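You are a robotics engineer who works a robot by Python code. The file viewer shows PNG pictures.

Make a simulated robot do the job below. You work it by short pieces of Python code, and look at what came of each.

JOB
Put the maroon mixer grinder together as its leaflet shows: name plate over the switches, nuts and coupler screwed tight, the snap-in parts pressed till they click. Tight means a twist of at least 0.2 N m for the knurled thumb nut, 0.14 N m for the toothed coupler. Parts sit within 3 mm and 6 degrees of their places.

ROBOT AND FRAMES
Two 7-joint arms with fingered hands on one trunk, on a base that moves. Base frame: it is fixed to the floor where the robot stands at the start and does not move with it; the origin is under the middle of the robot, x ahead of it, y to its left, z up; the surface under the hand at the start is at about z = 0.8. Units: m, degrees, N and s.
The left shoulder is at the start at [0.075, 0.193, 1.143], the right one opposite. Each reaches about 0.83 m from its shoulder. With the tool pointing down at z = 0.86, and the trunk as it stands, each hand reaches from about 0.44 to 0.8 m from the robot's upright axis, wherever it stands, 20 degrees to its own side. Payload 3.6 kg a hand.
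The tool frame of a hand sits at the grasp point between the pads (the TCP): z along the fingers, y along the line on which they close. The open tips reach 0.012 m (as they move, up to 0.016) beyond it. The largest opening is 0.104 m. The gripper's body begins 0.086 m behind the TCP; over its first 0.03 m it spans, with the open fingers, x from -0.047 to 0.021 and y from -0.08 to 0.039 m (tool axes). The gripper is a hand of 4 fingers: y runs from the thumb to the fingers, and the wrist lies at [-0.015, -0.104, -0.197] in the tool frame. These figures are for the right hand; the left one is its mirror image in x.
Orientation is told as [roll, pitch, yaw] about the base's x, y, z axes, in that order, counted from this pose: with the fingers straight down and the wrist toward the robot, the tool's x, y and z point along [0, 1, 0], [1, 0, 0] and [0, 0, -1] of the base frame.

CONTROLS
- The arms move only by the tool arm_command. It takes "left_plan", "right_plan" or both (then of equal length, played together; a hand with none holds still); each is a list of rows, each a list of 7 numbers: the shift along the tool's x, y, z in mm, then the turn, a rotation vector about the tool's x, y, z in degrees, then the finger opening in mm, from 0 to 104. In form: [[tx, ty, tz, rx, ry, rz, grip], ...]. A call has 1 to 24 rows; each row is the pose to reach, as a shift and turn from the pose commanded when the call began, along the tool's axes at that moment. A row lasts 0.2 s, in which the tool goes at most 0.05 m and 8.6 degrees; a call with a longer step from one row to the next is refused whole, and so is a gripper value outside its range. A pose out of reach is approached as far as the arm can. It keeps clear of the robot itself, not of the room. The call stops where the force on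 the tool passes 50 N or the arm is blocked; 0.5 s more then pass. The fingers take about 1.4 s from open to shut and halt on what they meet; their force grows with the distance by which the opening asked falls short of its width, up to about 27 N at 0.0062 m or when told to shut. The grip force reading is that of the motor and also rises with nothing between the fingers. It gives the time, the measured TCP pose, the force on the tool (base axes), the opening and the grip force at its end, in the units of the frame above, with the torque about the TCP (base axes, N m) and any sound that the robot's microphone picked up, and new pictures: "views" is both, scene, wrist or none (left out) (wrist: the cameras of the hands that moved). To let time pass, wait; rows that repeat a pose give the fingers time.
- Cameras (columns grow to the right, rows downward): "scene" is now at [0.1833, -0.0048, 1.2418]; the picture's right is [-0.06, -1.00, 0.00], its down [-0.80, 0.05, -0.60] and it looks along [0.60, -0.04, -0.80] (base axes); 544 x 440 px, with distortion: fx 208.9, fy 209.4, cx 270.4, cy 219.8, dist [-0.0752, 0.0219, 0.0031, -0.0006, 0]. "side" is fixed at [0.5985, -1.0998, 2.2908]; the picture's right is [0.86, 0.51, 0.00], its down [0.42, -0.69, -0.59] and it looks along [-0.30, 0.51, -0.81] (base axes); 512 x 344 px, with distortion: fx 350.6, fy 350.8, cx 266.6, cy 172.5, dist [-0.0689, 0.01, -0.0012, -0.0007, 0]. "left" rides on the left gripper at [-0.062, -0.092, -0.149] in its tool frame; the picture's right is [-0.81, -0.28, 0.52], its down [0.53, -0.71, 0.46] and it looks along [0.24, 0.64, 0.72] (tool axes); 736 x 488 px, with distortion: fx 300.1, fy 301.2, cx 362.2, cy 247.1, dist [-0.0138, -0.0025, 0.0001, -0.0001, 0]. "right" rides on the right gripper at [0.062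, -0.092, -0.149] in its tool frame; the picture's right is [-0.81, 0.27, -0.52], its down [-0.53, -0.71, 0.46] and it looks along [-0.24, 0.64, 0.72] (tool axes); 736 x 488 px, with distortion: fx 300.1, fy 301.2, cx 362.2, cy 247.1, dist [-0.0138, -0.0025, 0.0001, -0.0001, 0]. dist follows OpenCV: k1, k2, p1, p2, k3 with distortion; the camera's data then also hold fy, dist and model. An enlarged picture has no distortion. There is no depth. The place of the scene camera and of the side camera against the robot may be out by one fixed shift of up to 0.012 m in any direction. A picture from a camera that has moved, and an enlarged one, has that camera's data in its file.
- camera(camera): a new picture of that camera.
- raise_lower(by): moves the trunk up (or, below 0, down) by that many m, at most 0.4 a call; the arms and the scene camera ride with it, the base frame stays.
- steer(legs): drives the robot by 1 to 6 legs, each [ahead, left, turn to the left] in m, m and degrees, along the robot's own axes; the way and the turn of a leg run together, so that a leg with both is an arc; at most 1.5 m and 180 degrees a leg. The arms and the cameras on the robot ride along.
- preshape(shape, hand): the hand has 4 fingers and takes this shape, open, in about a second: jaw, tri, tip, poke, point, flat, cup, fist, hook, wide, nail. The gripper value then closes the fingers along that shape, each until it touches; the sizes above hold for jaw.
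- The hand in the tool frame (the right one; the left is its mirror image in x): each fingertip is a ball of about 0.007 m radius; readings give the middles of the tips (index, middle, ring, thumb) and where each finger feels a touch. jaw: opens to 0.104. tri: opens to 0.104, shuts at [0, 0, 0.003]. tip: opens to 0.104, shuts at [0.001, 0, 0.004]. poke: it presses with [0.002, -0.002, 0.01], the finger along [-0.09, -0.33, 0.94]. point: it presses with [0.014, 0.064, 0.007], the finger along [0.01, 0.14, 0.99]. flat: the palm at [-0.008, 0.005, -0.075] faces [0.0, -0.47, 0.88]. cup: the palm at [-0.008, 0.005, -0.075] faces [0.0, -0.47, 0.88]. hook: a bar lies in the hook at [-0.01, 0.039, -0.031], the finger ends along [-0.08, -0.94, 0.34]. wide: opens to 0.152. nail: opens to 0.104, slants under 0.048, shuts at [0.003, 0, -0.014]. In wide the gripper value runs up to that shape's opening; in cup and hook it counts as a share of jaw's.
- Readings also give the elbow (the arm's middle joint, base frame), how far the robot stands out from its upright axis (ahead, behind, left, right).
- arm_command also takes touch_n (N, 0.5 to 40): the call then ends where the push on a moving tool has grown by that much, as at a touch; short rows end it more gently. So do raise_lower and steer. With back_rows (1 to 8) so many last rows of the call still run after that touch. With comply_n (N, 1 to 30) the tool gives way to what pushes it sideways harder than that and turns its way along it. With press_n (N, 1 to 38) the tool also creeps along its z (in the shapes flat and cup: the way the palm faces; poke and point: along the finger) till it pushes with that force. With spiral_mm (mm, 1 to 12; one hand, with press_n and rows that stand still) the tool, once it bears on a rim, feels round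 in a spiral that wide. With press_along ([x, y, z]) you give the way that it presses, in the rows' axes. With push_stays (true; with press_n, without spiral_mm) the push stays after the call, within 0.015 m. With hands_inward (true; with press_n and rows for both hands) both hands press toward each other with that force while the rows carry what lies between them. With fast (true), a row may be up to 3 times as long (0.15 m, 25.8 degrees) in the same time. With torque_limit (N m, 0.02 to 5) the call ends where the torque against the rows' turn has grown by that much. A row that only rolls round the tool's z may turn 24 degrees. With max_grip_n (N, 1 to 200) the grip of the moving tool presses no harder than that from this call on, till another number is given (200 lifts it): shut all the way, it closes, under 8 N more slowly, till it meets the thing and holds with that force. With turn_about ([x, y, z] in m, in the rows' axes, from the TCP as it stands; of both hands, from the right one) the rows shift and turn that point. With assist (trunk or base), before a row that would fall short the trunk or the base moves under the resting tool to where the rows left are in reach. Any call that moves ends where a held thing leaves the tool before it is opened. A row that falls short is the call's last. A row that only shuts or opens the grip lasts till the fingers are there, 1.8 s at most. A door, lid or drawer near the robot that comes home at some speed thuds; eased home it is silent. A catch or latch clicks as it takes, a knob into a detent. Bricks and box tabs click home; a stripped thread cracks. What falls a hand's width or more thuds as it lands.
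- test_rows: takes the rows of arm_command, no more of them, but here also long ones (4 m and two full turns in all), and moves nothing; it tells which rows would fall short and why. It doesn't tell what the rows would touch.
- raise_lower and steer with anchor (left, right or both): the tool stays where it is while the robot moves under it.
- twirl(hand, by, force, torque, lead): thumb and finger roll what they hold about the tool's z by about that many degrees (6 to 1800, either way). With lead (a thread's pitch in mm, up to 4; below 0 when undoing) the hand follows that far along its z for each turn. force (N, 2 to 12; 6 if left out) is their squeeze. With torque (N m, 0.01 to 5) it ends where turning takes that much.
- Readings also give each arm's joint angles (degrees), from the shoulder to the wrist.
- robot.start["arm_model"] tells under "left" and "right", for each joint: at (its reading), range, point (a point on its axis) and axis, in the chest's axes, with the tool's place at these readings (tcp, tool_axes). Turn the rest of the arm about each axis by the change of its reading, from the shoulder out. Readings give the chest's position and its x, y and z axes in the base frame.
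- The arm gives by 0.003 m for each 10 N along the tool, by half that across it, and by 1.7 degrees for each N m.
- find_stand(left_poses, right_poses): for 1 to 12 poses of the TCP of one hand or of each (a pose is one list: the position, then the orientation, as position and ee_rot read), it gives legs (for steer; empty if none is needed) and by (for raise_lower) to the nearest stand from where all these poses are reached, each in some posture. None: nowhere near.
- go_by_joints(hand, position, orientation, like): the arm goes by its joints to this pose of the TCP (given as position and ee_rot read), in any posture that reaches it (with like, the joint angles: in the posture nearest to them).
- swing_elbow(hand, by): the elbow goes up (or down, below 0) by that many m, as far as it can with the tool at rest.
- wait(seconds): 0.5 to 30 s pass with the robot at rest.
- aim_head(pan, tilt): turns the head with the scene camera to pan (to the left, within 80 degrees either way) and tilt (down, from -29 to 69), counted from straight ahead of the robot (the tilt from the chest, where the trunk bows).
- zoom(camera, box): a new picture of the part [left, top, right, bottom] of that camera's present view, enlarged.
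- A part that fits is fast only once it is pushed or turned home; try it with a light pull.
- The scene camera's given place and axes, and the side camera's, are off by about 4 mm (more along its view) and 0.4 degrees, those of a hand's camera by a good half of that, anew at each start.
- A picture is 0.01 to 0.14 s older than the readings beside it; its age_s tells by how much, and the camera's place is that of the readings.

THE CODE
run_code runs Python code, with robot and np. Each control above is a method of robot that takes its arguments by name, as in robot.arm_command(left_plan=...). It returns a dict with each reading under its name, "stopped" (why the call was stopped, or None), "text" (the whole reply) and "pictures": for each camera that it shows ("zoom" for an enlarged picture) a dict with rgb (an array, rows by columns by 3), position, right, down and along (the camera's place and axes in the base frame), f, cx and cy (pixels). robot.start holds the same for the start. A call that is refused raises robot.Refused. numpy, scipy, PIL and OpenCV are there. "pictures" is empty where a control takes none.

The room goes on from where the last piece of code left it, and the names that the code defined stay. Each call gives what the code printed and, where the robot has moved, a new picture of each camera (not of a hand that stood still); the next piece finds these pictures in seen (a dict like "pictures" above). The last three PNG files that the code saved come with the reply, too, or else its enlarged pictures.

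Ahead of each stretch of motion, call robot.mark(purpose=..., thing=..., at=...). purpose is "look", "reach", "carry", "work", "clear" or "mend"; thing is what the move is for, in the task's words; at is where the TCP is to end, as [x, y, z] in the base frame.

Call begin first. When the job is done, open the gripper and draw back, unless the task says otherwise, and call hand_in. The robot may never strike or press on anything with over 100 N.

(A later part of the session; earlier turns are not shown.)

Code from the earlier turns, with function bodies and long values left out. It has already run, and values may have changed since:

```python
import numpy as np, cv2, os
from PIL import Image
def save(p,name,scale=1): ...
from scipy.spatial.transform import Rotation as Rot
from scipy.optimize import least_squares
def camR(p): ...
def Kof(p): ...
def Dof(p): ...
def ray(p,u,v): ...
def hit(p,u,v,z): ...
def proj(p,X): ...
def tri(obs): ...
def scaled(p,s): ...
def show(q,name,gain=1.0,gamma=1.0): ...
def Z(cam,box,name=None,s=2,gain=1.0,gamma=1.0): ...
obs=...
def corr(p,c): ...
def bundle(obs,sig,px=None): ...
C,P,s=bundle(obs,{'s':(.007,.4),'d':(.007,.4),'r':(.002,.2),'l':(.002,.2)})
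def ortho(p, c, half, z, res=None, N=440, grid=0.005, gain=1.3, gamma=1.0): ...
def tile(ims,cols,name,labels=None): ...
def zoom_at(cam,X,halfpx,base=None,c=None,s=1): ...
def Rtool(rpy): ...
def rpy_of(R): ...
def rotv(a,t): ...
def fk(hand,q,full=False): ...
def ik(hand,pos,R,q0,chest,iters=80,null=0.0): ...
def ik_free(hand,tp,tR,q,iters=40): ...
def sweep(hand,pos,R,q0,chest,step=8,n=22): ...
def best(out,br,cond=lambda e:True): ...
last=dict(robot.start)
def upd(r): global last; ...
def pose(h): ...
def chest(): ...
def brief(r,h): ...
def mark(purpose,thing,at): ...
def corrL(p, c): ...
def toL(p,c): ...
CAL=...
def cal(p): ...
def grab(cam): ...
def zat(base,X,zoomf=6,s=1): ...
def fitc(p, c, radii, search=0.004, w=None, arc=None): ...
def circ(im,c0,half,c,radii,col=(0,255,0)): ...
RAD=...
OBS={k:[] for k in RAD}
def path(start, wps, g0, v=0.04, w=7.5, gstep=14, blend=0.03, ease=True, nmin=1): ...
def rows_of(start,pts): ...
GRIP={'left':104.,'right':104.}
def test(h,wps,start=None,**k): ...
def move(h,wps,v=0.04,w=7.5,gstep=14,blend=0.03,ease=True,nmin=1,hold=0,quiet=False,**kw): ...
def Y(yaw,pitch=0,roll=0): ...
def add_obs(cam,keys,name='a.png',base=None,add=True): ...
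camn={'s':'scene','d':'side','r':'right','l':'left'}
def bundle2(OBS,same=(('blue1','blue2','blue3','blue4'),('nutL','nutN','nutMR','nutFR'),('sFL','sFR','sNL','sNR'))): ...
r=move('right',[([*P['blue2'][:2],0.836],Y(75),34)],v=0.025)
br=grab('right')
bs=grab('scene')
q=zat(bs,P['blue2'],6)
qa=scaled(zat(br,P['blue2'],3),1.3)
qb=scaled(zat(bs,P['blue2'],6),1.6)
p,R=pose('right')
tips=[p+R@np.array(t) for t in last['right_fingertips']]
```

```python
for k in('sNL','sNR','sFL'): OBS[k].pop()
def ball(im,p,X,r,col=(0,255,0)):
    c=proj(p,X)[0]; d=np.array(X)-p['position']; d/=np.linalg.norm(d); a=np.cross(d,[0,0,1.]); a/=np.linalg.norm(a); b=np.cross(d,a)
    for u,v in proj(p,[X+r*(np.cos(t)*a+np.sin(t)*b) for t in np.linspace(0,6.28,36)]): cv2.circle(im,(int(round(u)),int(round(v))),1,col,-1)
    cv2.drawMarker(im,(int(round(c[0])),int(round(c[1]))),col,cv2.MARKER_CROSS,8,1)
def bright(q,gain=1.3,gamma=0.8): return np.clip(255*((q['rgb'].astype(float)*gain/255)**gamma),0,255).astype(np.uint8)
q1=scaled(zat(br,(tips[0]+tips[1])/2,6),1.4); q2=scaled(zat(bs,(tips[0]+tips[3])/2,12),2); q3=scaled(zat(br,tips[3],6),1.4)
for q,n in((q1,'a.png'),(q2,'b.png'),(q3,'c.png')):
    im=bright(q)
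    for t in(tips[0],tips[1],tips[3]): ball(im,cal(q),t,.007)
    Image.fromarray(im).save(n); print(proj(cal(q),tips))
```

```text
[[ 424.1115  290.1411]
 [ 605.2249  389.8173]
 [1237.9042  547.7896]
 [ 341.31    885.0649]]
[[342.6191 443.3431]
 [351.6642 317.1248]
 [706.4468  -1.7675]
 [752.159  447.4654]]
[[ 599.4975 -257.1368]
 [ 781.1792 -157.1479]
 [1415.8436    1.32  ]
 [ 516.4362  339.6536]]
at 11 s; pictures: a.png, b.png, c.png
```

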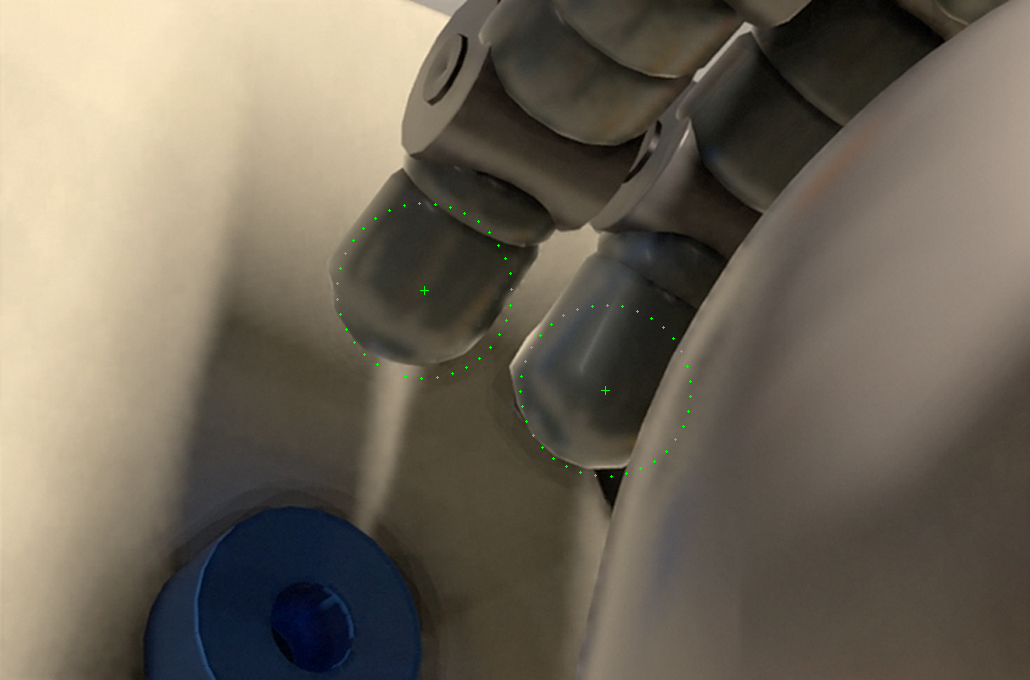

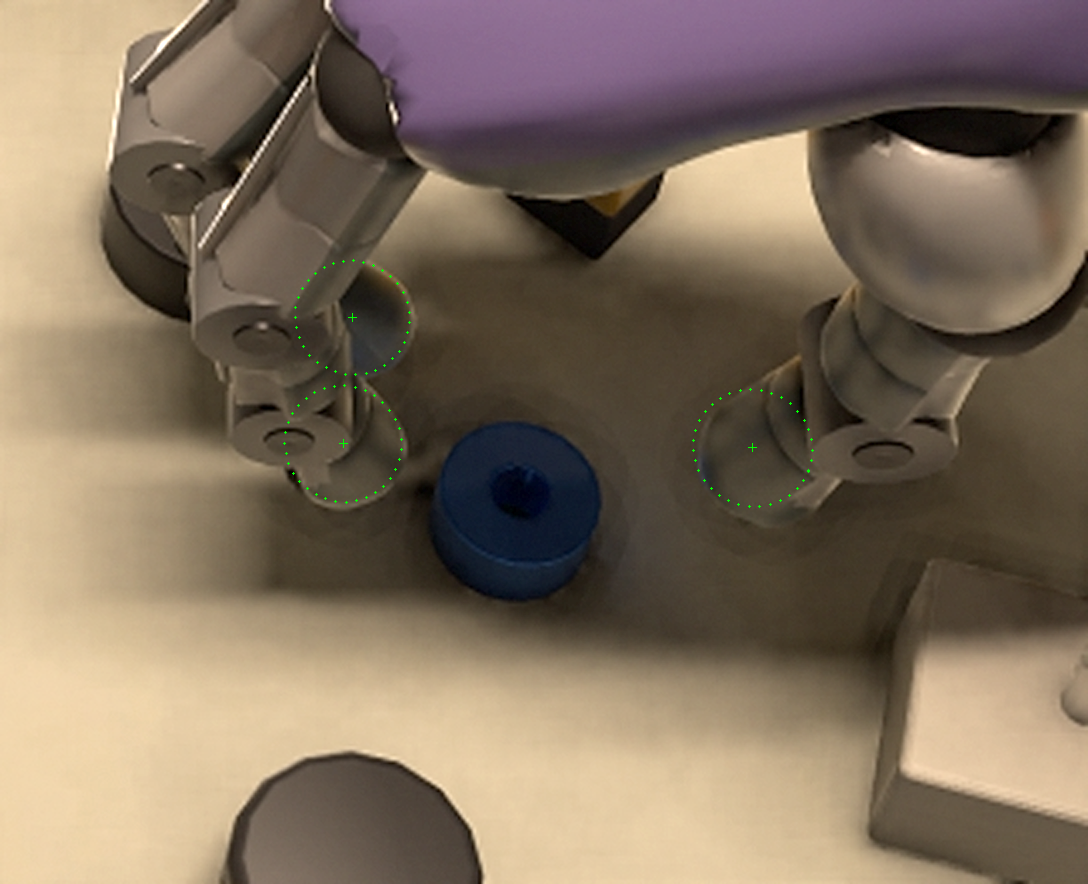

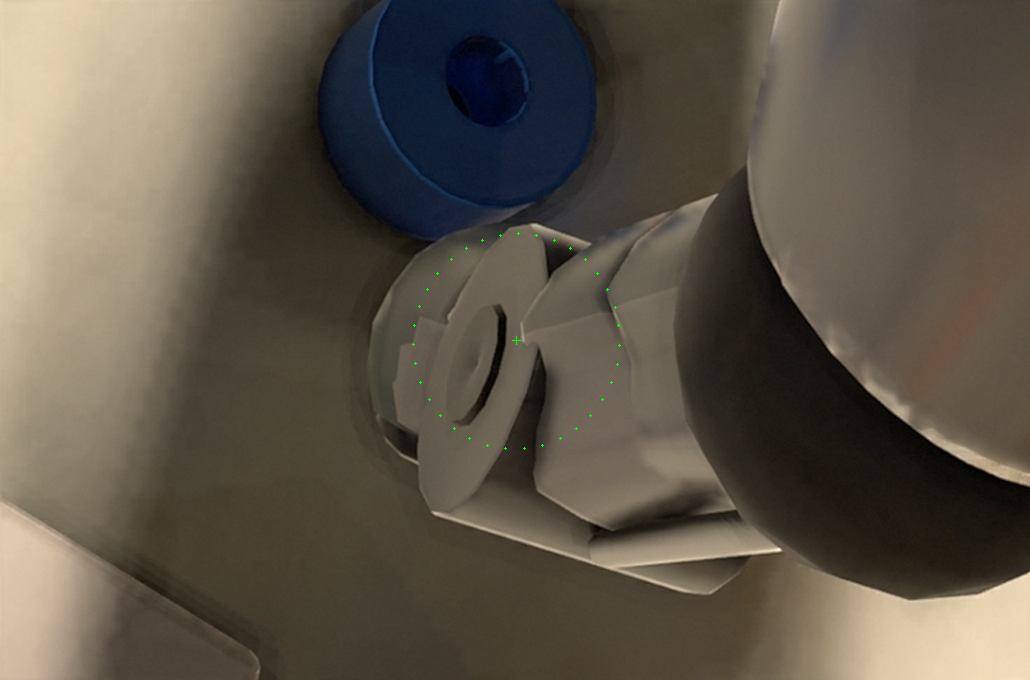

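```python
bundle2(OBS)
g=P['blue2']+[0.0005,0,0]
r=move('right',[([*g[:2],0.8145],Y(75),34)],v=0.005,touch_n=2.5)
print(r['text'])
```

```text
scene [4.06 1.61 0.66] [ 0.15 -0.16 -0.62] [-1.04 -3.95 -1.51]
side [-1.47  0.85 -1.3 ] [-0.22 -0.11 -0.04] [-0.48 -2.11  0.53]
right [ 1.56  3.03 -1.29] [ 0.12 -0.03  0.14] [-0.  0.  0.]
left [ 0.68 -2.27  1.36] [-0.01 -0.03  0.  ] [ 0. -0. -0.]
blue1 [ 0.5278 -0.3915  0.8166] [-0.2  0.1  0.8]
blue2 [ 0.3723 -0.2663  0.8165] [-0.  -0.1  0.7]
blue3 [ 0.3012 -0.2786  0.8165] [ 0.2 -0.1  0.7]
blue4 [ 0.3173 -0.3783  0.8164] [0.1 0.1 0.7]
nutL [ 0.4642 -0.2459  0.8209] [-0.2 -0.2  0.8]
nutN [ 0.356  -0.3846  0.8209] [0.  0.1 0.8]
nutMR [ 0.4274 -0.4483  0.821 ] [-0.1  0.2  0.8]
nutFR [ 0.5072 -0.4569  0.8211] [-0.2  0.2  0.8]
wash [ 0.321  -0.4299  0.8114] [0.1 0.1 0.7]
fan [ 0.4374 -0.3626  0.8215] [-0.1  0.1  0.8]
coup [ 0.4173 -0.2338  0.82  ] [-0.1 -0.1  0.9]
sFL [ 0.4911 -0.016   0.8457] [ 0.1 -0.6  0.7]
sFR [ 0.4916 -0.1136  0.8453] [-0.2 -0.4  0.9]
sNL [ 0.3923 -0.0156  0.8457] [-0.2 -0.5  0.9]
sNR [ 0.3927 -0.1136  0.8458] [-0.1 -0.3  1. ]
rms 0.5733368186105361
t=12.6 stop=None pos=[0.3723, -0.2664, 0.8161] rot=[0.0, -0.1, 75.1] F=[-0.5, -1.2, 0.4] T=[-0.02, -0.02, -0.01] w=0.0353 g=0.1
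   q=[45.6, 45.9, -48.8, 95.5, 77.7, -56.2, -48.4] elbow=[0.1161, -0.5205, 1.0653]
   > right joints allow a turn about the tool's z of: [190.0, -150.0]
time_s: 12.6
left_position: [0.5156, 0.0198, 1.1324]
left_ee_rot: [-0.1, -0.2, 0.1]
left_wrist_force: [0.3, 0.0, -0.5]
left_ft_torque: [0.01, 0.0, 0.01]
left_width: 0.1037
left_grip_force: 0.1
left_shape: jaw
left_fingertips: [[-0.0064, 0.0577, 0.0033], [0.0111, 0.0593, 0.0034], [0.0279, 0.0597, -0.0004], [-0.0002, -0.0586, 0.0011]]
left_joint angles: [73.5, 16.7, -23.4, 101.3, 23.9, -110.9, 27.4]
left_elbow: [0.2545, 0.1512, 1.1158]
right_position: [0.3723, -0.2664, 0.8161]
right_ee_rot: [0.0, -0.1, 75.1]
right_wrist_force: [-0.5, -1.2, 0.4]
right_ft_torque: [-0.02, -0.02, -0.01]
right_width: 0.0353
right_grip_force: 0.1
right_shape: tri
right_fingertips: [[0.0088, 0.0232, 0.0038], [-0.009, 0.0238, 0.0044], [-0.0248, -0.0076, -0.0559], [-0.0002, -0.0247, 0.0025]]
right_joint angles: [45.6, 45.9, -48.8, 95.5, 77.7, -56.2, -48.4]
right_elbow: [0.1161, -0.5205, 1.0653]
right joints allow a turn about the tool's z of: [190.0, -150.0]
trunk travel left (down, up): [-0.487, 0.05]
robot x, y, heading: [-0.0495, -0.1197, 0.1]
stands out: [0.641, 0.26, 0.34, 0.48]
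chest position: [-0.0281, -0.1175, 1.2687]
chest axes: [[0.9519, -0.0001, -0.3064], [0.0001, 1.0, 0.0], [0.3064, 0.0, 0.9519]]
head pan, tilt: [-3.4, 53.0]
at 13 s; pictures: scene, right, side
```

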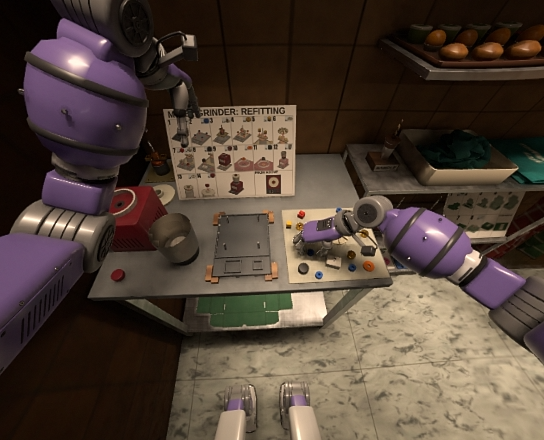

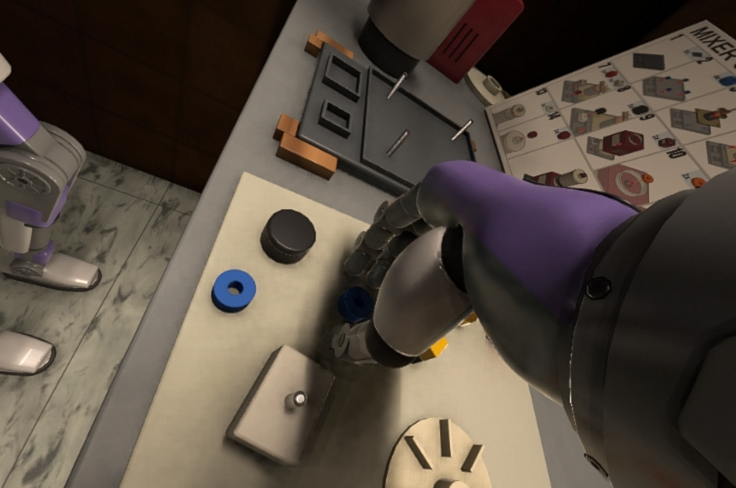

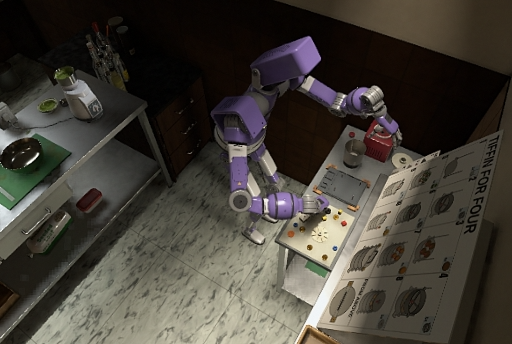

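```python
CMD={'right':(np.array([0.3714,-0.2657,0.8166]),Y(75)),'left':pose('left')}
def move(h,wps,v=0.04,w=7.5,gstep=14,blend=0.03,ease=True,nmin=1,hold=0,quiet=False,**kw):
    s=CMD[h]; pts=path(s,wps,GRIP[h],v,w,gstep,blend,ease,nmin); pts+= [pts[-1]]*hold
    while pts:
        n=len(pts) if len(pts)<=24 else (len(pts)+1)//2 if len(pts)<=48 else 24
        r=upd(robot.arm_command(**{h+'_plan':rows_of(s,pts[:n])},**kw)); GRIP[h]=pts[n-1][2]
        s=pts[n-1][:2]; pts=pts[n:]; CMD[h]=s
        if r['stopped'] or 'press_n' in kw or 'comply_n' in kw or 'short' in r['text']: CMD[h]=pose(h); break
    if not quiet: brief(r,h)
    return r
def test(h,wps,**k):
    s=CMD[h]; pts=path(s,wps,GRIP[h],**k)
    if len(pts)>24: pts=[pts[i] for i in np.round(np.linspace(0,len(pts)-1,24)).astype(int)]
    r=robot.test_rows(**{h+'_plan':rows_of(s,pts)}); print(len(pts),r['text'].split('\n')[0])
def grip(h,g,n=1,quiet=False,**kw):
    r=upd(robot.arm_command(**{h+'_plan':[[0,0,0,0,0,0,g]]*n},**kw)); GRIP[h]=g
    if not quiet: brief(r,h); print('   tips',r[h+'_fingertips'])
    return r
mark('reach','blue spacer',CMD['right'][0])
r=grip('right',0,max_grip_n=12)
br=grab('right'); bs=grab('scene'); p,R=pose('right')
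q1=scaled(zat(br,p,6),1.2); q2=scaled(zat(bs,p,10),1.6); show(q1,'a.png',2,0.7); show(q2,'b.png',1.5,0.7)
```

```text
t=14.1 stop=None pos=[0.3721, -0.2666, 0.8163] rot=[0.0, -0.1, 75.1] F=[0.0, 0.1, 0.4] T=[0.02, -0.01, -0.02] w=0.0122 g=10.7
   q=[45.6, 46.0, -48.7, 95.5, 77.7, -56.2, -48.4] elbow=[0.1161, -0.5205, 1.0653]
   > right_touch: [[0.0047, 0.0061, 0.0043], [-0.0071, 0.0079, 0.0029], -, [-0.0026, -0.0101, 0.003]]
   > right joints allow a turn about the tool's z of: [190.0, -150.0]
   tips [[0.0089, 0.0088, 0.004], [-0.0086, 0.012, 0.0029], [-0.0245, -0.0068, -0.0571], [0.0005, -0.0153, 0.0028]]
at 14 s; pictures: scene, right, side, a.png, b.png
```

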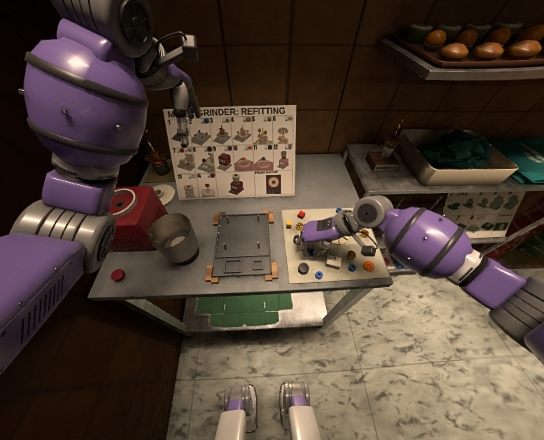

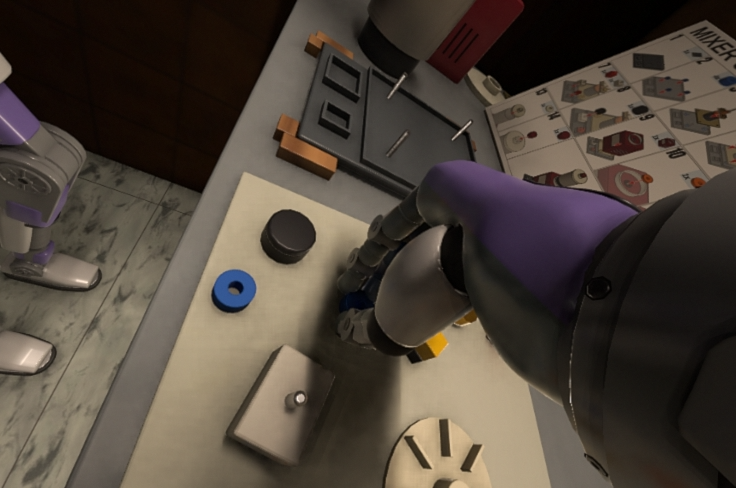

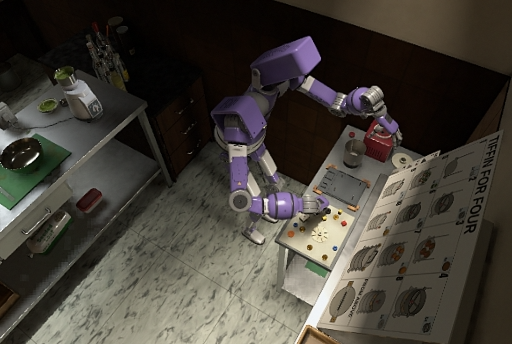

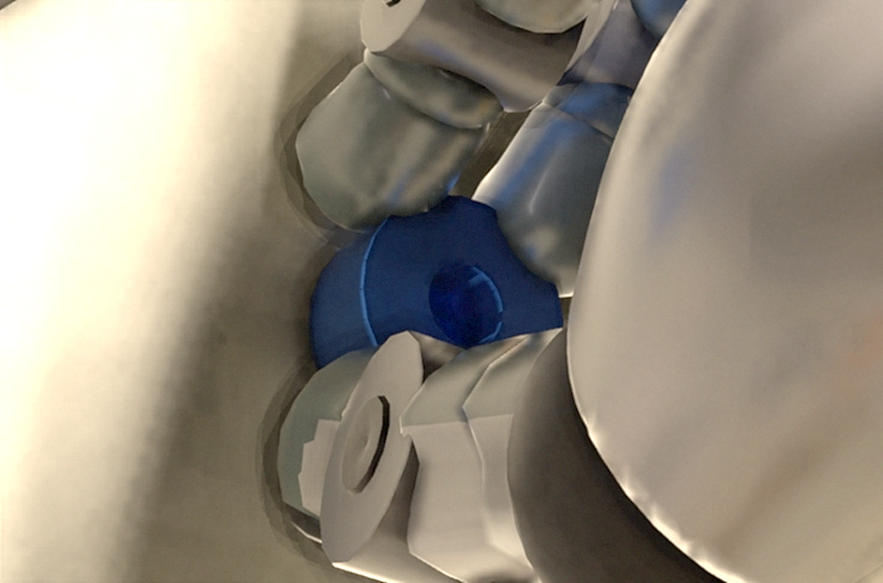

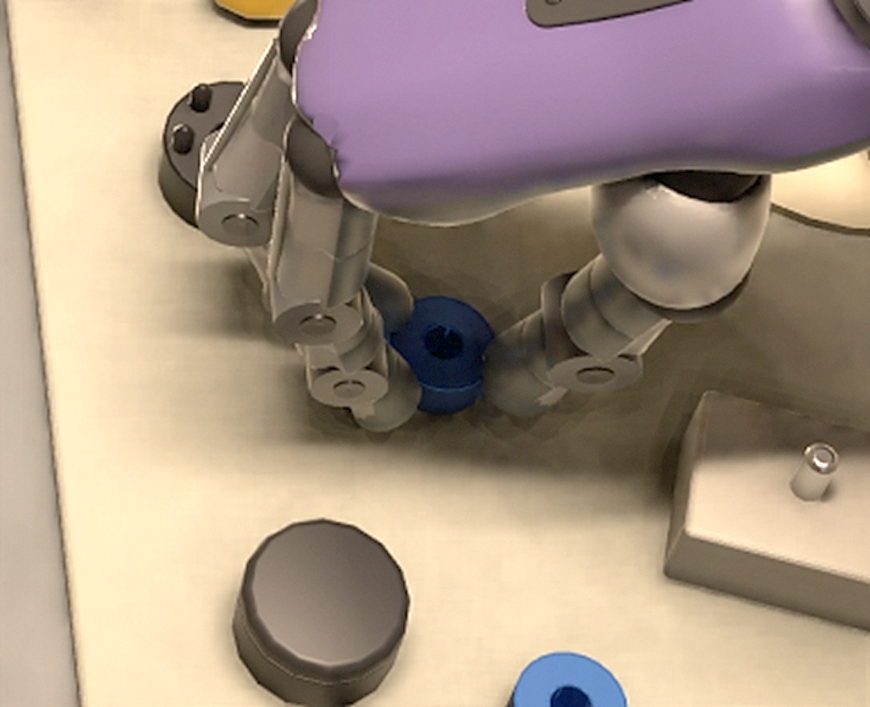

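```python
def held(h,guess,radii,name='a.png',half=.02,search=.003,cams=None,gain=2.0):
    # guess: centre of the top circles in the tool frame
    p,R=pose(h); X0=p+R@np.array(guess); o=[]; ims=[]; lab=[]
    for c in cams or('scene',h):
        q=cal(zat(grab(c),X0)); X=fitc(q,X0,radii,search); o.append((q,*proj(q,X)[0]))
        ims.append(circ(ortho(q,X0,half,X0[2],N=400,grid=0,gain=gain,gamma=.7),X0,half,X,radii)); lab.append(c)
        print('  ',c,'tool',np.round(R.T@(X-p)*1000,1),'world',X)
    if name: tile(ims,len(ims),name,lab)
    if len(o)>1:
        X,res=tri(o); print('   tri tool',np.round(R.T@(X-p)*1000,1),'world',X,res)
    return X,R.T@(X-p)
X,off=held('right',[-.002,0,0],[.0037],name=None)
STUD={k:np.array([*xy,0.8456]) for k,xy in dict(sFL=(.4911,-.0157),sFR=(.4914,-.1136),sNL=(.3927,-.0156),sNR=(.3929,-.1136)).items()}
def over(X,off,R,dz=0):
    t=np.array(X,float)-R@np.array(off); t[2]+=dz; return t
t=over(STUD['sFL'],off,Y(75),0.012+0.005)
mark('carry','blue spacer',t)
c=CMD['right'][0]
r=move('right',[([c[0],c[1],0.885],Y(75),0),([t[0],t[1],0.885],Y(75),0),(t,Y(75),0)])
X,off=held('right',off,[.0037])
print('err',(X-STUD['sFL'])*1000)
```

```text
scene tool [-1.3 -1.3 -0. ] world [ 0.3731 -0.2682  0.8163]
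   right tool [-2.7  0.3  0. ] world [ 0.3748 -0.267   0.8163]
   tri tool [-1.3 -1.  -1.6] world [ 0.373  -0.2679  0.8179] [0.7 0.7]
t=16.8 stop=None pos=[0.4899, -0.0122, 0.8609] rot=[0.4, 0.1, 75.1] F=[0.2, 0.3, -0.9] T=[-0.04, 0.0, -0.02] w=0.0111 g=8.3
   q=[70.3, 0.9, -56.1, 53.3, 64.7, -59.5, -40.5] elbow=[0.2484, -0.2939, 1.0844]
   > right_touch: [[0.0033, 0.0058, 0.0038], [-0.0079, 0.0076, 0.0044], -, [-0.0018, -0.0087, 0.0025]]
   > right joints allow a turn about the tool's z of: [120.0, -20.0]
   scene tool [-0.7 -2.7 -1.6] world [ 0.4899 -0.015   0.8625]
   right tool [-0.3  1.8 -1.6] world [ 0.4907 -0.0106  0.8625]
   tri tool [ 3.8 -4.9 -9.4] world [ 0.485  -0.0159  0.8703] [1.4 1.4]
err [-6.0844 -0.2174 24.7142]
at 17 s; pictures: scene, right, side, a.png
```

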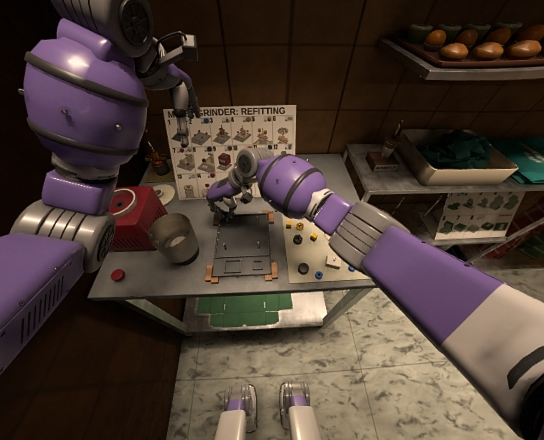

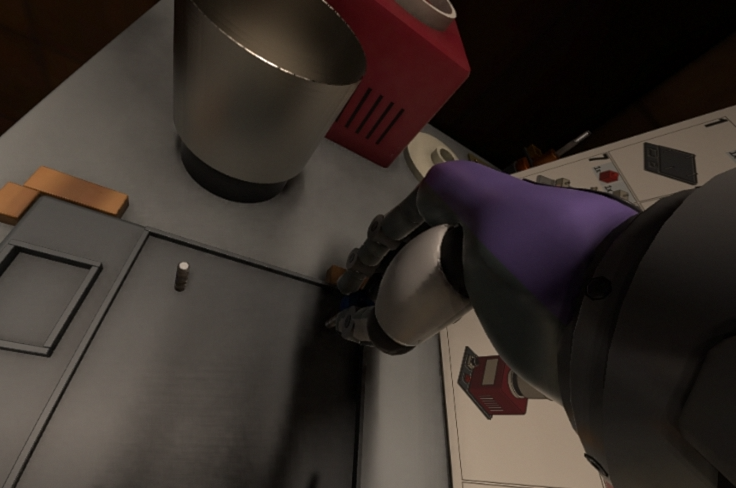

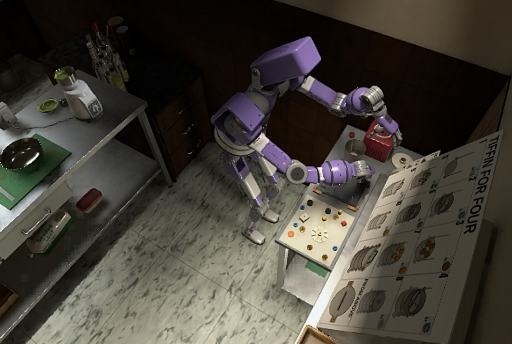

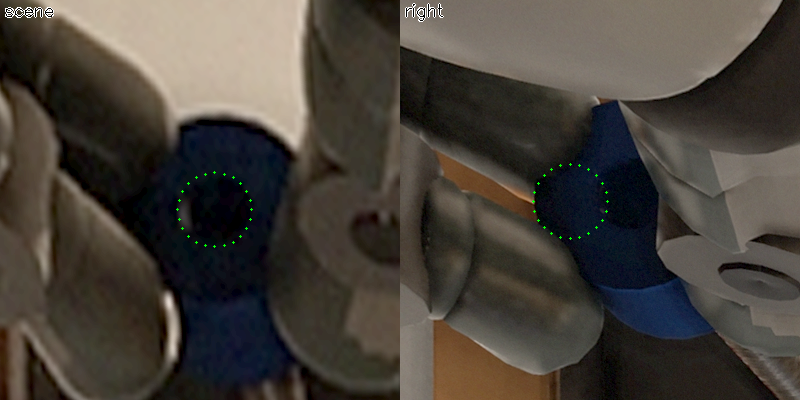

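```python
def cyl(im,p,c,r,h=0,axis=(0,0,1),col=(0,255,0),n=40):
    a=np.array(axis,float); a/=np.linalg.norm(a); e1=np.cross(a,[1,0,0]); e1/=np.linalg.norm(e1); e2=np.cross(a,e1)
    for dz in([0,-h] if h else[0]):
        for u,v in proj(p,[np.array(c)+a*dz+r*(np.cos(t)*e1+np.sin(t)*e2) for t in np.linspace(0,2*np.pi,n,endpoint=False)]): cv2.circle(im,(int(round(u)),int(round(v))),1,col,-1)
def auto(q,gamma=.6,pct=85):
    a=q['rgb'].astype(float); H,W=a.shape[:2]; m=np.percentile(a[H//4:3*H//4,W//4:3*W//4].max(-1),pct)
    return np.clip(255*(a/max(m*1.3,20))**gamma,0,255).astype(np.uint8)
def look(h,X=None,draw=None,zs=12,zh=6,cams=None,ss=1.8,sh=1.35):
    p,R=pose(h); X=p if X is None else X; out=[]
    for c,n in zip(cams or('scene',h),('a.png','b.png','c.png')):
        q=cal(scaled(zat(grab(c),X,zs if c in('scene','side') else zh),ss if c in('scene','side') else sh)); im=auto(q)
        if draw: draw(im,q)
        Image.fromarray(im).save(n); out.append(q)
    return out
p,R=pose('right'); X=p+R@np.array([-.0013,-.002,-.0016])
def d(im,q):
    cyl(im,q,STUD['sFL'],.002,col=(255,0,0),n=12); cyl(im,q,STUD['sFL']-[0,0,.03],.003,col=(255,0,0),n=16)
qs,qh,ql=look('right',p-[0,0,.012],d,cams=('scene','right','left'),zh=5)
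print(last['right_fingertips'])
```

```text
[[0.009, 0.0081, 0.0039], [-0.0087, 0.0136, 0.0038], [-0.0244, -0.0047, -0.066], [-0.0003, -0.0139, 0.0025]]
at 17 s; pictures: a.png, b.png, c.png
```

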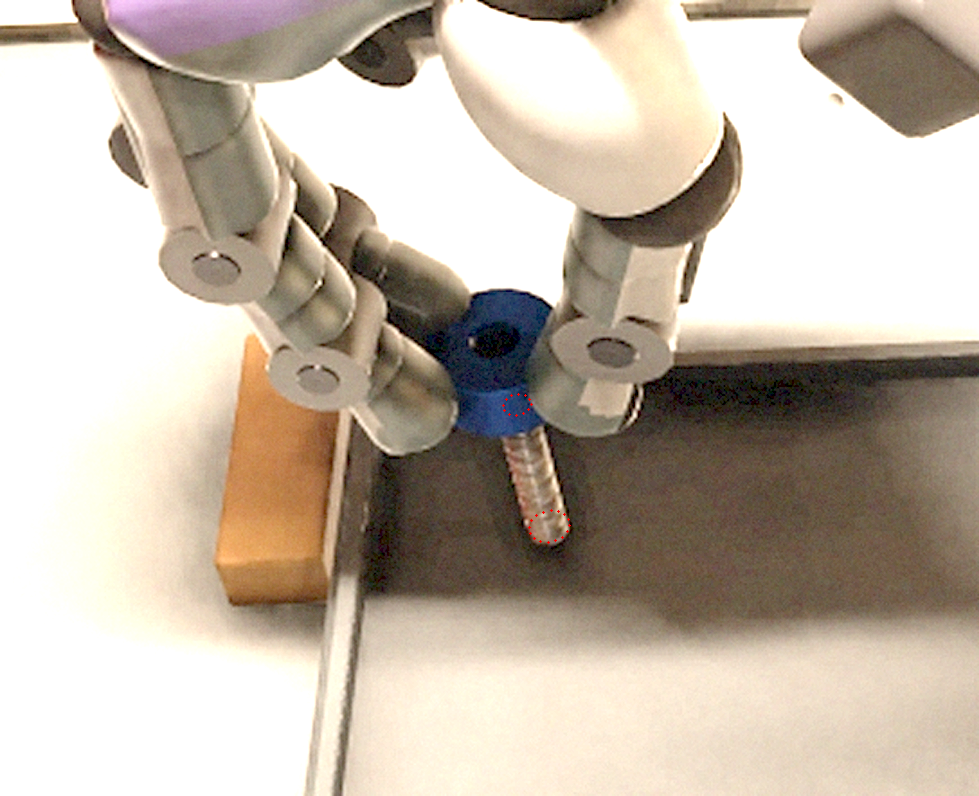

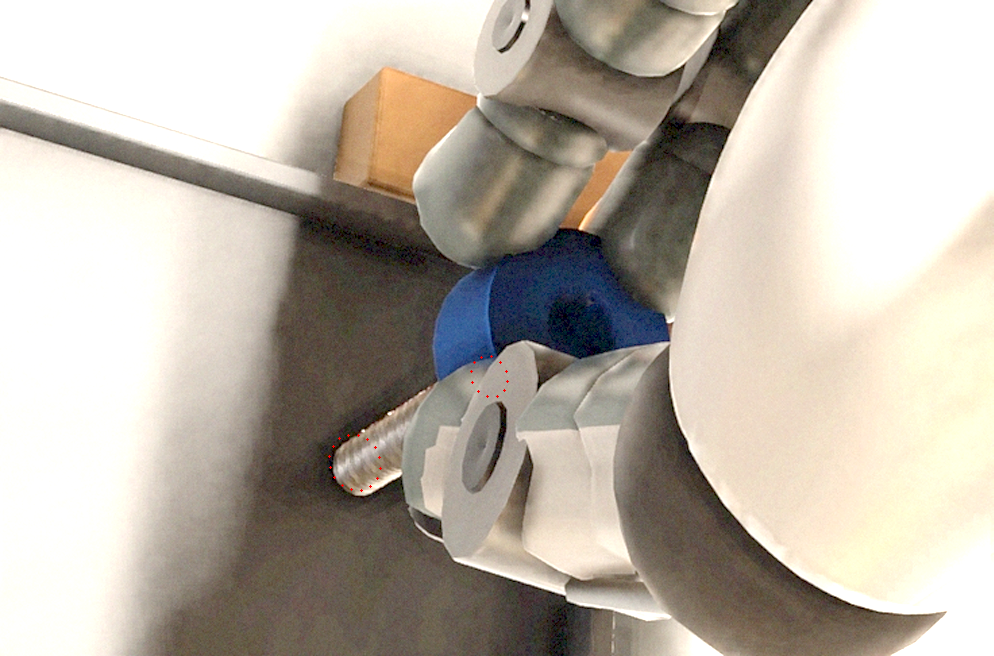

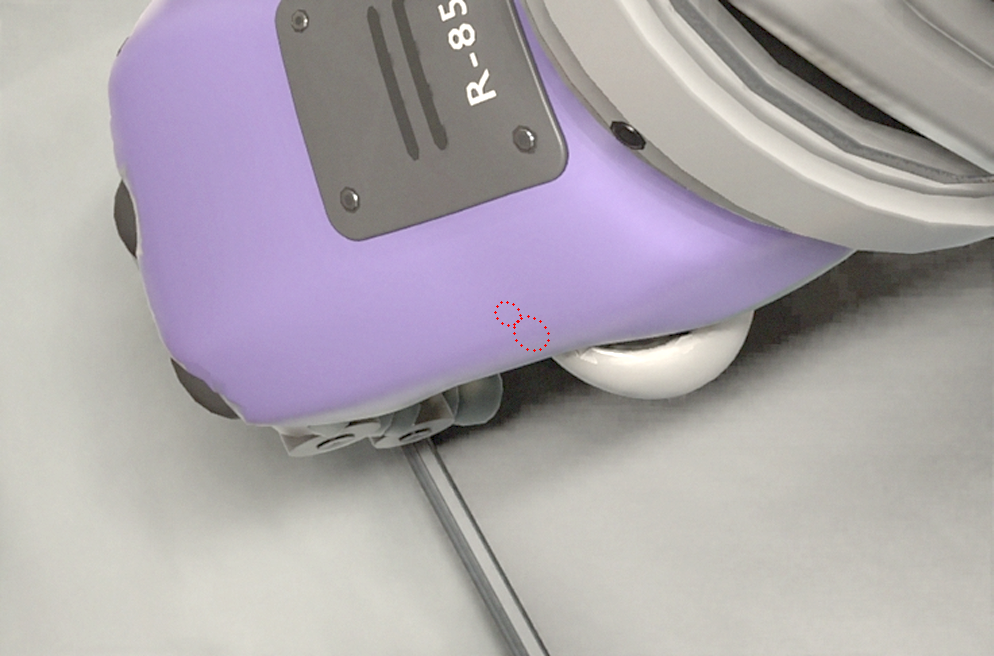

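```python
def fit_cyl(pts,c0,tilt_sig=20,free_r=None):
    # pts: (picture,u,v,radius,depth below the top); radius 0 = a centre
    def f(x):
        c=x[:3]/1000+c0; Rr=Rot.from_rotvec([*np.radians(x[3:5]),0]).as_matrix(); r=[]
        for p,u,v,rad,dz in pts:
            if rad==0: r+=list((proj(p,c-Rr[:,2]*dz)[0]-[u,v])/1.5)
            else:
                t=np.linspace(0,2*np.pi,361); uv=proj(p,c+(Rr@np.stack([rad*np.cos(t),rad*np.sin(t),-dz+0*t])).T)
                i=np.argmin(np.linalg.norm(uv[:-1]-[u,v],axis=1)); e=uv[i+1]-uv[i]; e/=np.linalg.norm(e); dd=np.array([u,v])-uv[i]
                r.append((e[0]*dd[1]-e[1]*dd[0])/1.5)
        return np.array(r+list(x[3:5]/tilt_sig))
    s=least_squares(f,np.zeros(5),diff_step=None,loss='soft_l1')
    ax=Rot.from_rotvec([*np.radians(s.x[3:5]),0]).as_matrix()[:,2]
    print('centre',c0+s.x[:3]/1000,'axis',ax,'tilt',np.round(s.x[3:5],1),'res px',np.round(s.fun[:-2]*1.5,1))
    return c0+s.x[:3]/1000,ax
c,ax=fit_cyl([(qs,493,341,0,0),(qs,505,290,.01,0),(qs,540,299,.01,0),(qs,495,389,.01,0),(qs,495,436,.01,.012),(qs,465,430,.01,.012),
 (qh,549,320,.0037,0),(qh,575,293,.0037,0),(qh,612,338,.0037,0),(qh,489,310,.01,0),(qh,497,265,.01,0),(qh,494,355,.01,0),(qh,567,228,.01,0),(qh,433,340,.01,.012),(qh,445,298,.01,.012)],X)
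print(R.T@(c-p),(c-ax*.012-STUD['sFL'])*1000)
for q,n in((qs,'a.png'),(qh,'b.png')):
    im=auto(q); cyl(im,q,c,.01,.012,ax); cyl(im,q,c,.0037,0,ax,n=16); Image.fromarray(im).save(n)
```

```text
centre [ 0.4952 -0.0135  0.8559] axis [-0.0025 -0.0547  0.9985] tilt [ 3.1 -0.1] res px [-0.7 -2.3 -4.3 -1.6 -3.5 -7.6 -7.  -0.7 -0.5 -4.1 -0.8  3.9  0.4  0.4 -3.1  0.1]
[-0.0055  0.0001  0.0049] [ 4.1729  2.8584 -1.66  ]
at 17 s; pictures: a.png, b.png
```

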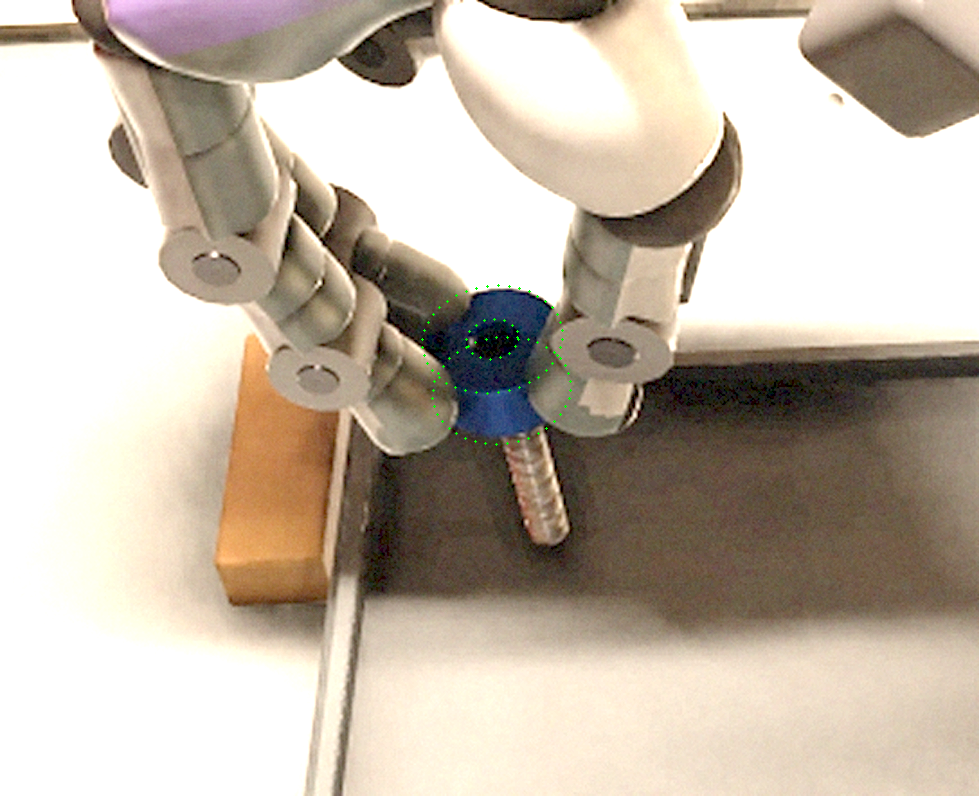

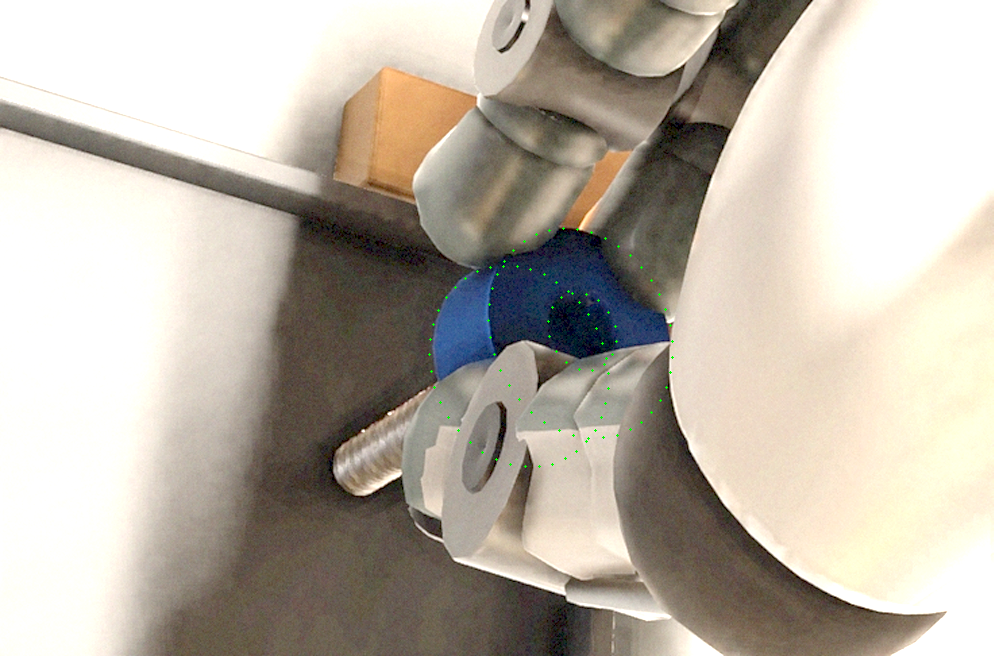

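```python
def fit_cyl(pts,c0,tilt_sig=20,zsig=1.0,dr=True):
    def f(x):
        c=x[:3]/1000+c0; Rr=Rot.from_rotvec([*np.radians(x[3:5]),0]).as_matrix(); r=[]
        for p,u,v,rad,dz in pts:
            sc=np.linalg.norm(c0-p['position'])/p['f']/0.0002
            if rad==0: r+=list((proj(p,c-Rr[:,2]*dz)[0]-[u,v])*sc)
            else:
                rad=rad*(1+x[5]/100)
                t=np.linspace(0,2*np.pi,361); uv=proj(p,c+(Rr@np.stack([rad*np.cos(t),rad*np.sin(t),-dz+0*t])).T)
                i=np.argmin(np.linalg.norm(uv[:-1]-[u,v],axis=1)); e=uv[i+1]-uv[i]; e/=np.linalg.norm(e); dd=np.array([u,v])-uv[i]
                r.append((e[0]*dd[1]-e[1]*dd[0])*sc)
        return np.array(r+list(x[3:5]/tilt_sig)+[x[2]/zsig,x[5]/(5 if dr else .01)])
    s=least_squares(f,np.zeros(6))
    ax=Rot.from_rotvec([*np.radians(s.x[3:5]),0]).as_matrix()[:,2]
    print('centre',c0+s.x[:3]/1000,'tilt',np.round(s.x[3:5],1),'dr%',round(s.x[5],1),'res mm',np.round(s.fun[:-4]*.2,1))
    return c0+s.x[:3]/1000,ax
def shift(q,du,dv): q=dict(q); q['cx']+=du; q['cy']+=dv; return q
qs2=shift(qs,2,1); qh2=shift(qh,4,5)
X0=p+R@np.array([-.002,-.001,0])
pts=[(qs2,493,341,0,0),(qs2,505,290,.01,0),(qs2,540,299,.01,0),(qs2,495,389,.01,0),(qs2,495,436,.01,.012),(qs2,465,430,.01,.012),
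 (qh2,549,320,.0037,0),(qh2,575,293,.0037,0),(qh2,612,338,.0037,0),(qh2,489,310,.01,0),(qh2,497,265,.01,0),(qh2,494,355,.01,0),(qh2,567,228,.01,0),(qh2,433,340,.01,.012),(qh2,445,298,.01,.012)]
for pp in(pts,pts[:6],pts[6:]):
    c,ax=fit_cyl(pp,X0,zsig=.5); print(R.T@(c-p),(c-ax*.012-STUD['sFL'])*1000)
```

```text
centre [ 0.4919 -0.0147  0.8602] tilt [ 4.2 -2.2] dr% -8.8 res mm [ 0.4 -0.4 -0.2  0.1 -0.1 -0.4  0.  -0.3 -0.5  0.2 -0.1  0.3  0.2 -0.  -0.   0.1]
[-0.0026 -0.0019  0.0007] [1.2738 1.851  2.6597]
centre [ 0.4914 -0.0145  0.8608] tilt [-0.2 -2.3] dr% -9.5 res mm [ 0.1 -0.3 -0.2  0.2 -0.1 -0.3  0.1]
[-0.002  -0.0019  0.    ] [0.7479 1.1537 3.26  ]
centre [ 0.4918 -0.0154  0.8608] tilt [ 4.1 -1.7] dr% -5.5 res mm [-0.2 -0.2 -0.2 -0.1  0.3  0.   0.  -0.2  0.1]
[-0.0027 -0.0026  0.0001] [1.0935 1.1852 3.2627]
at 17 s; pictures: none, as the robot has not moved
```

```python
c0=CMD['right'][0]+[-.001,-.0013,0]
mark('carry','blue spacer',[c0[0],c0[1],0.828])
r=move('right',[(c0-[0,0,.002],Y(75),0),([c0[0],c0[1],0.826],Y(75),0)],v=0.004,blend=.001,touch_n=3)
```

```text
t=18.0 stop=stopped in row 4 (right hand): the force on the tool changed by as much as was asked; the commanded pose now lies on the row's line, as far along as the tool got pos=[0.4898, -0.0154, 0.8574] rot=[0.3, 0.1, 75.0] F=[0.6, -0.5, -0.4] T=[-0.04, 0.02, 0.0] w=0.0107 g=10.0
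   q=[69.9, 1.1, -56.0, 53.1, 64.8, -59.2, -41.1] elbow=[0.2463, -0.293, 1.0816]
   > right_touch: [[0.0032, 0.0057, 0.0045], [-0.0074, 0.0083, 0.0029], -, [-0.002, -0.0086, 0.0031]]
   > right joints allow a turn about the tool's z of: [120.0, -20.0]
   > stopped in row 4 (right hand): the force on the tool changed by as much as was asked; the commanded pose now lies on the row's line, as far along as the tool got
at 18 s; pictures: scene, right, side
```

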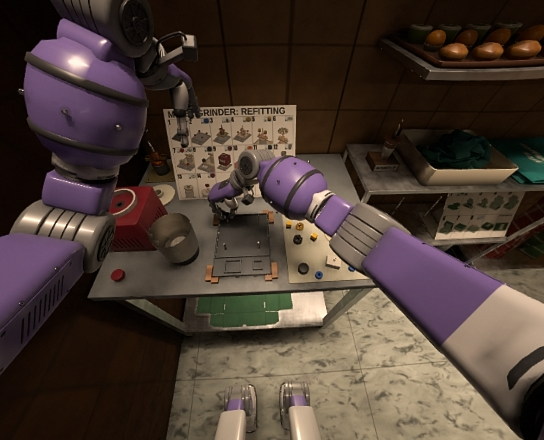

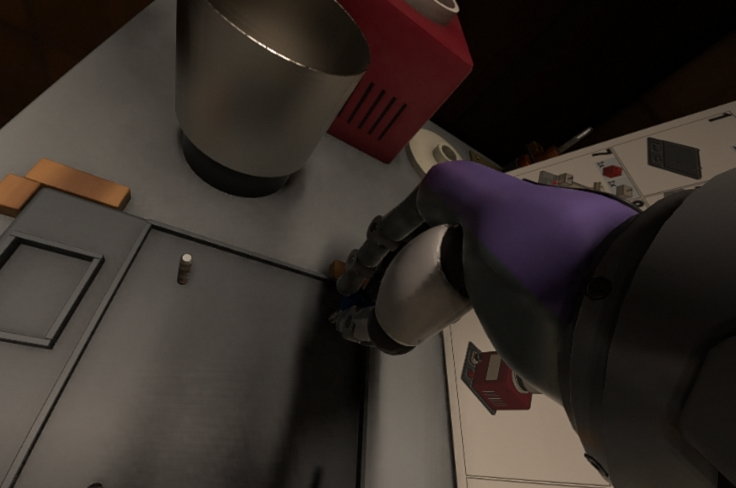

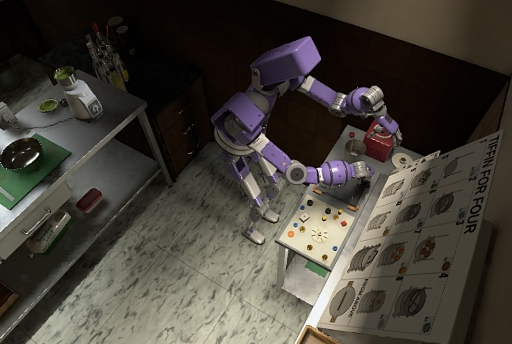

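```python
pm=pose('right')[0]; c0=np.array([0.4889,-0.0135,pm[2]+0.0005])
r=move('right',[(c0,Y(75),0)],v=0.001,hold=1,ease=False)
```

```text
t=19.3 stop=None pos=[0.4889, -0.014, 0.8578] rot=[-0.2, -0.1, 75.0] F=[-0.1, 0.0, -0.6] T=[-0.01, 0.01, -0.02] w=0.0101 g=11.9
   q=[69.7, 1.2, -56.2, 54.1, 64.1, -58.9, -40.4] elbow=[0.2441, -0.2931, 1.0825]
   > right_touch: [[0.0039, 0.0063, 0.0048], [-0.0077, 0.0097, 0.0048], -, [-0.002, -0.0081, 0.0027]]
   > right joints allow a turn about the tool's z of: [120.0, -20.0]
at 19 s; pictures: scene, side
```

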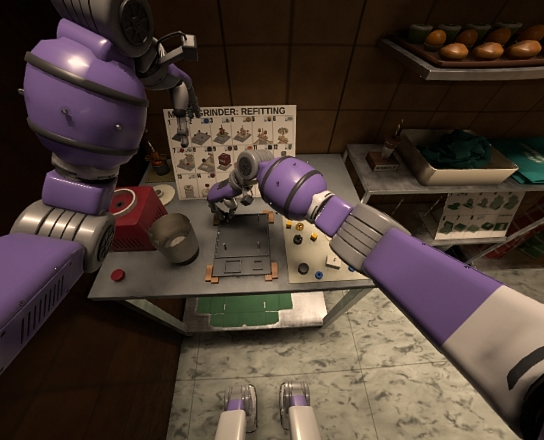

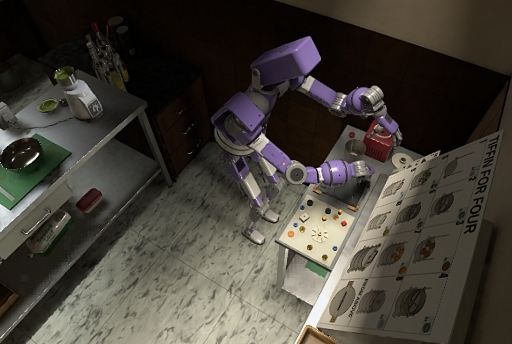

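```python
p,R=pose('right')
def d(im,q):
    cyl(im,q,STUD['sFL']-[0,0,.03],.003,col=(255,0,0),n=16); cyl(im,q,STUD['sFL']+[0,0,.012],.0093,.012); cyl(im,q,STUD['sFL']+[0,0,.012],.0035,n=12)
qs,qh=look('right',p-[0,0,.012],d,zh=5)
print(last['right_fingertips'])
```

```text
[[0.0083, 0.0069, 0.0019], [-0.0085, 0.0134, 0.0036], [-0.0244, -0.0047, -0.066], [-0.0003, -0.0139, 0.0025]]
at 19 s; pictures: a.png, b.png
```

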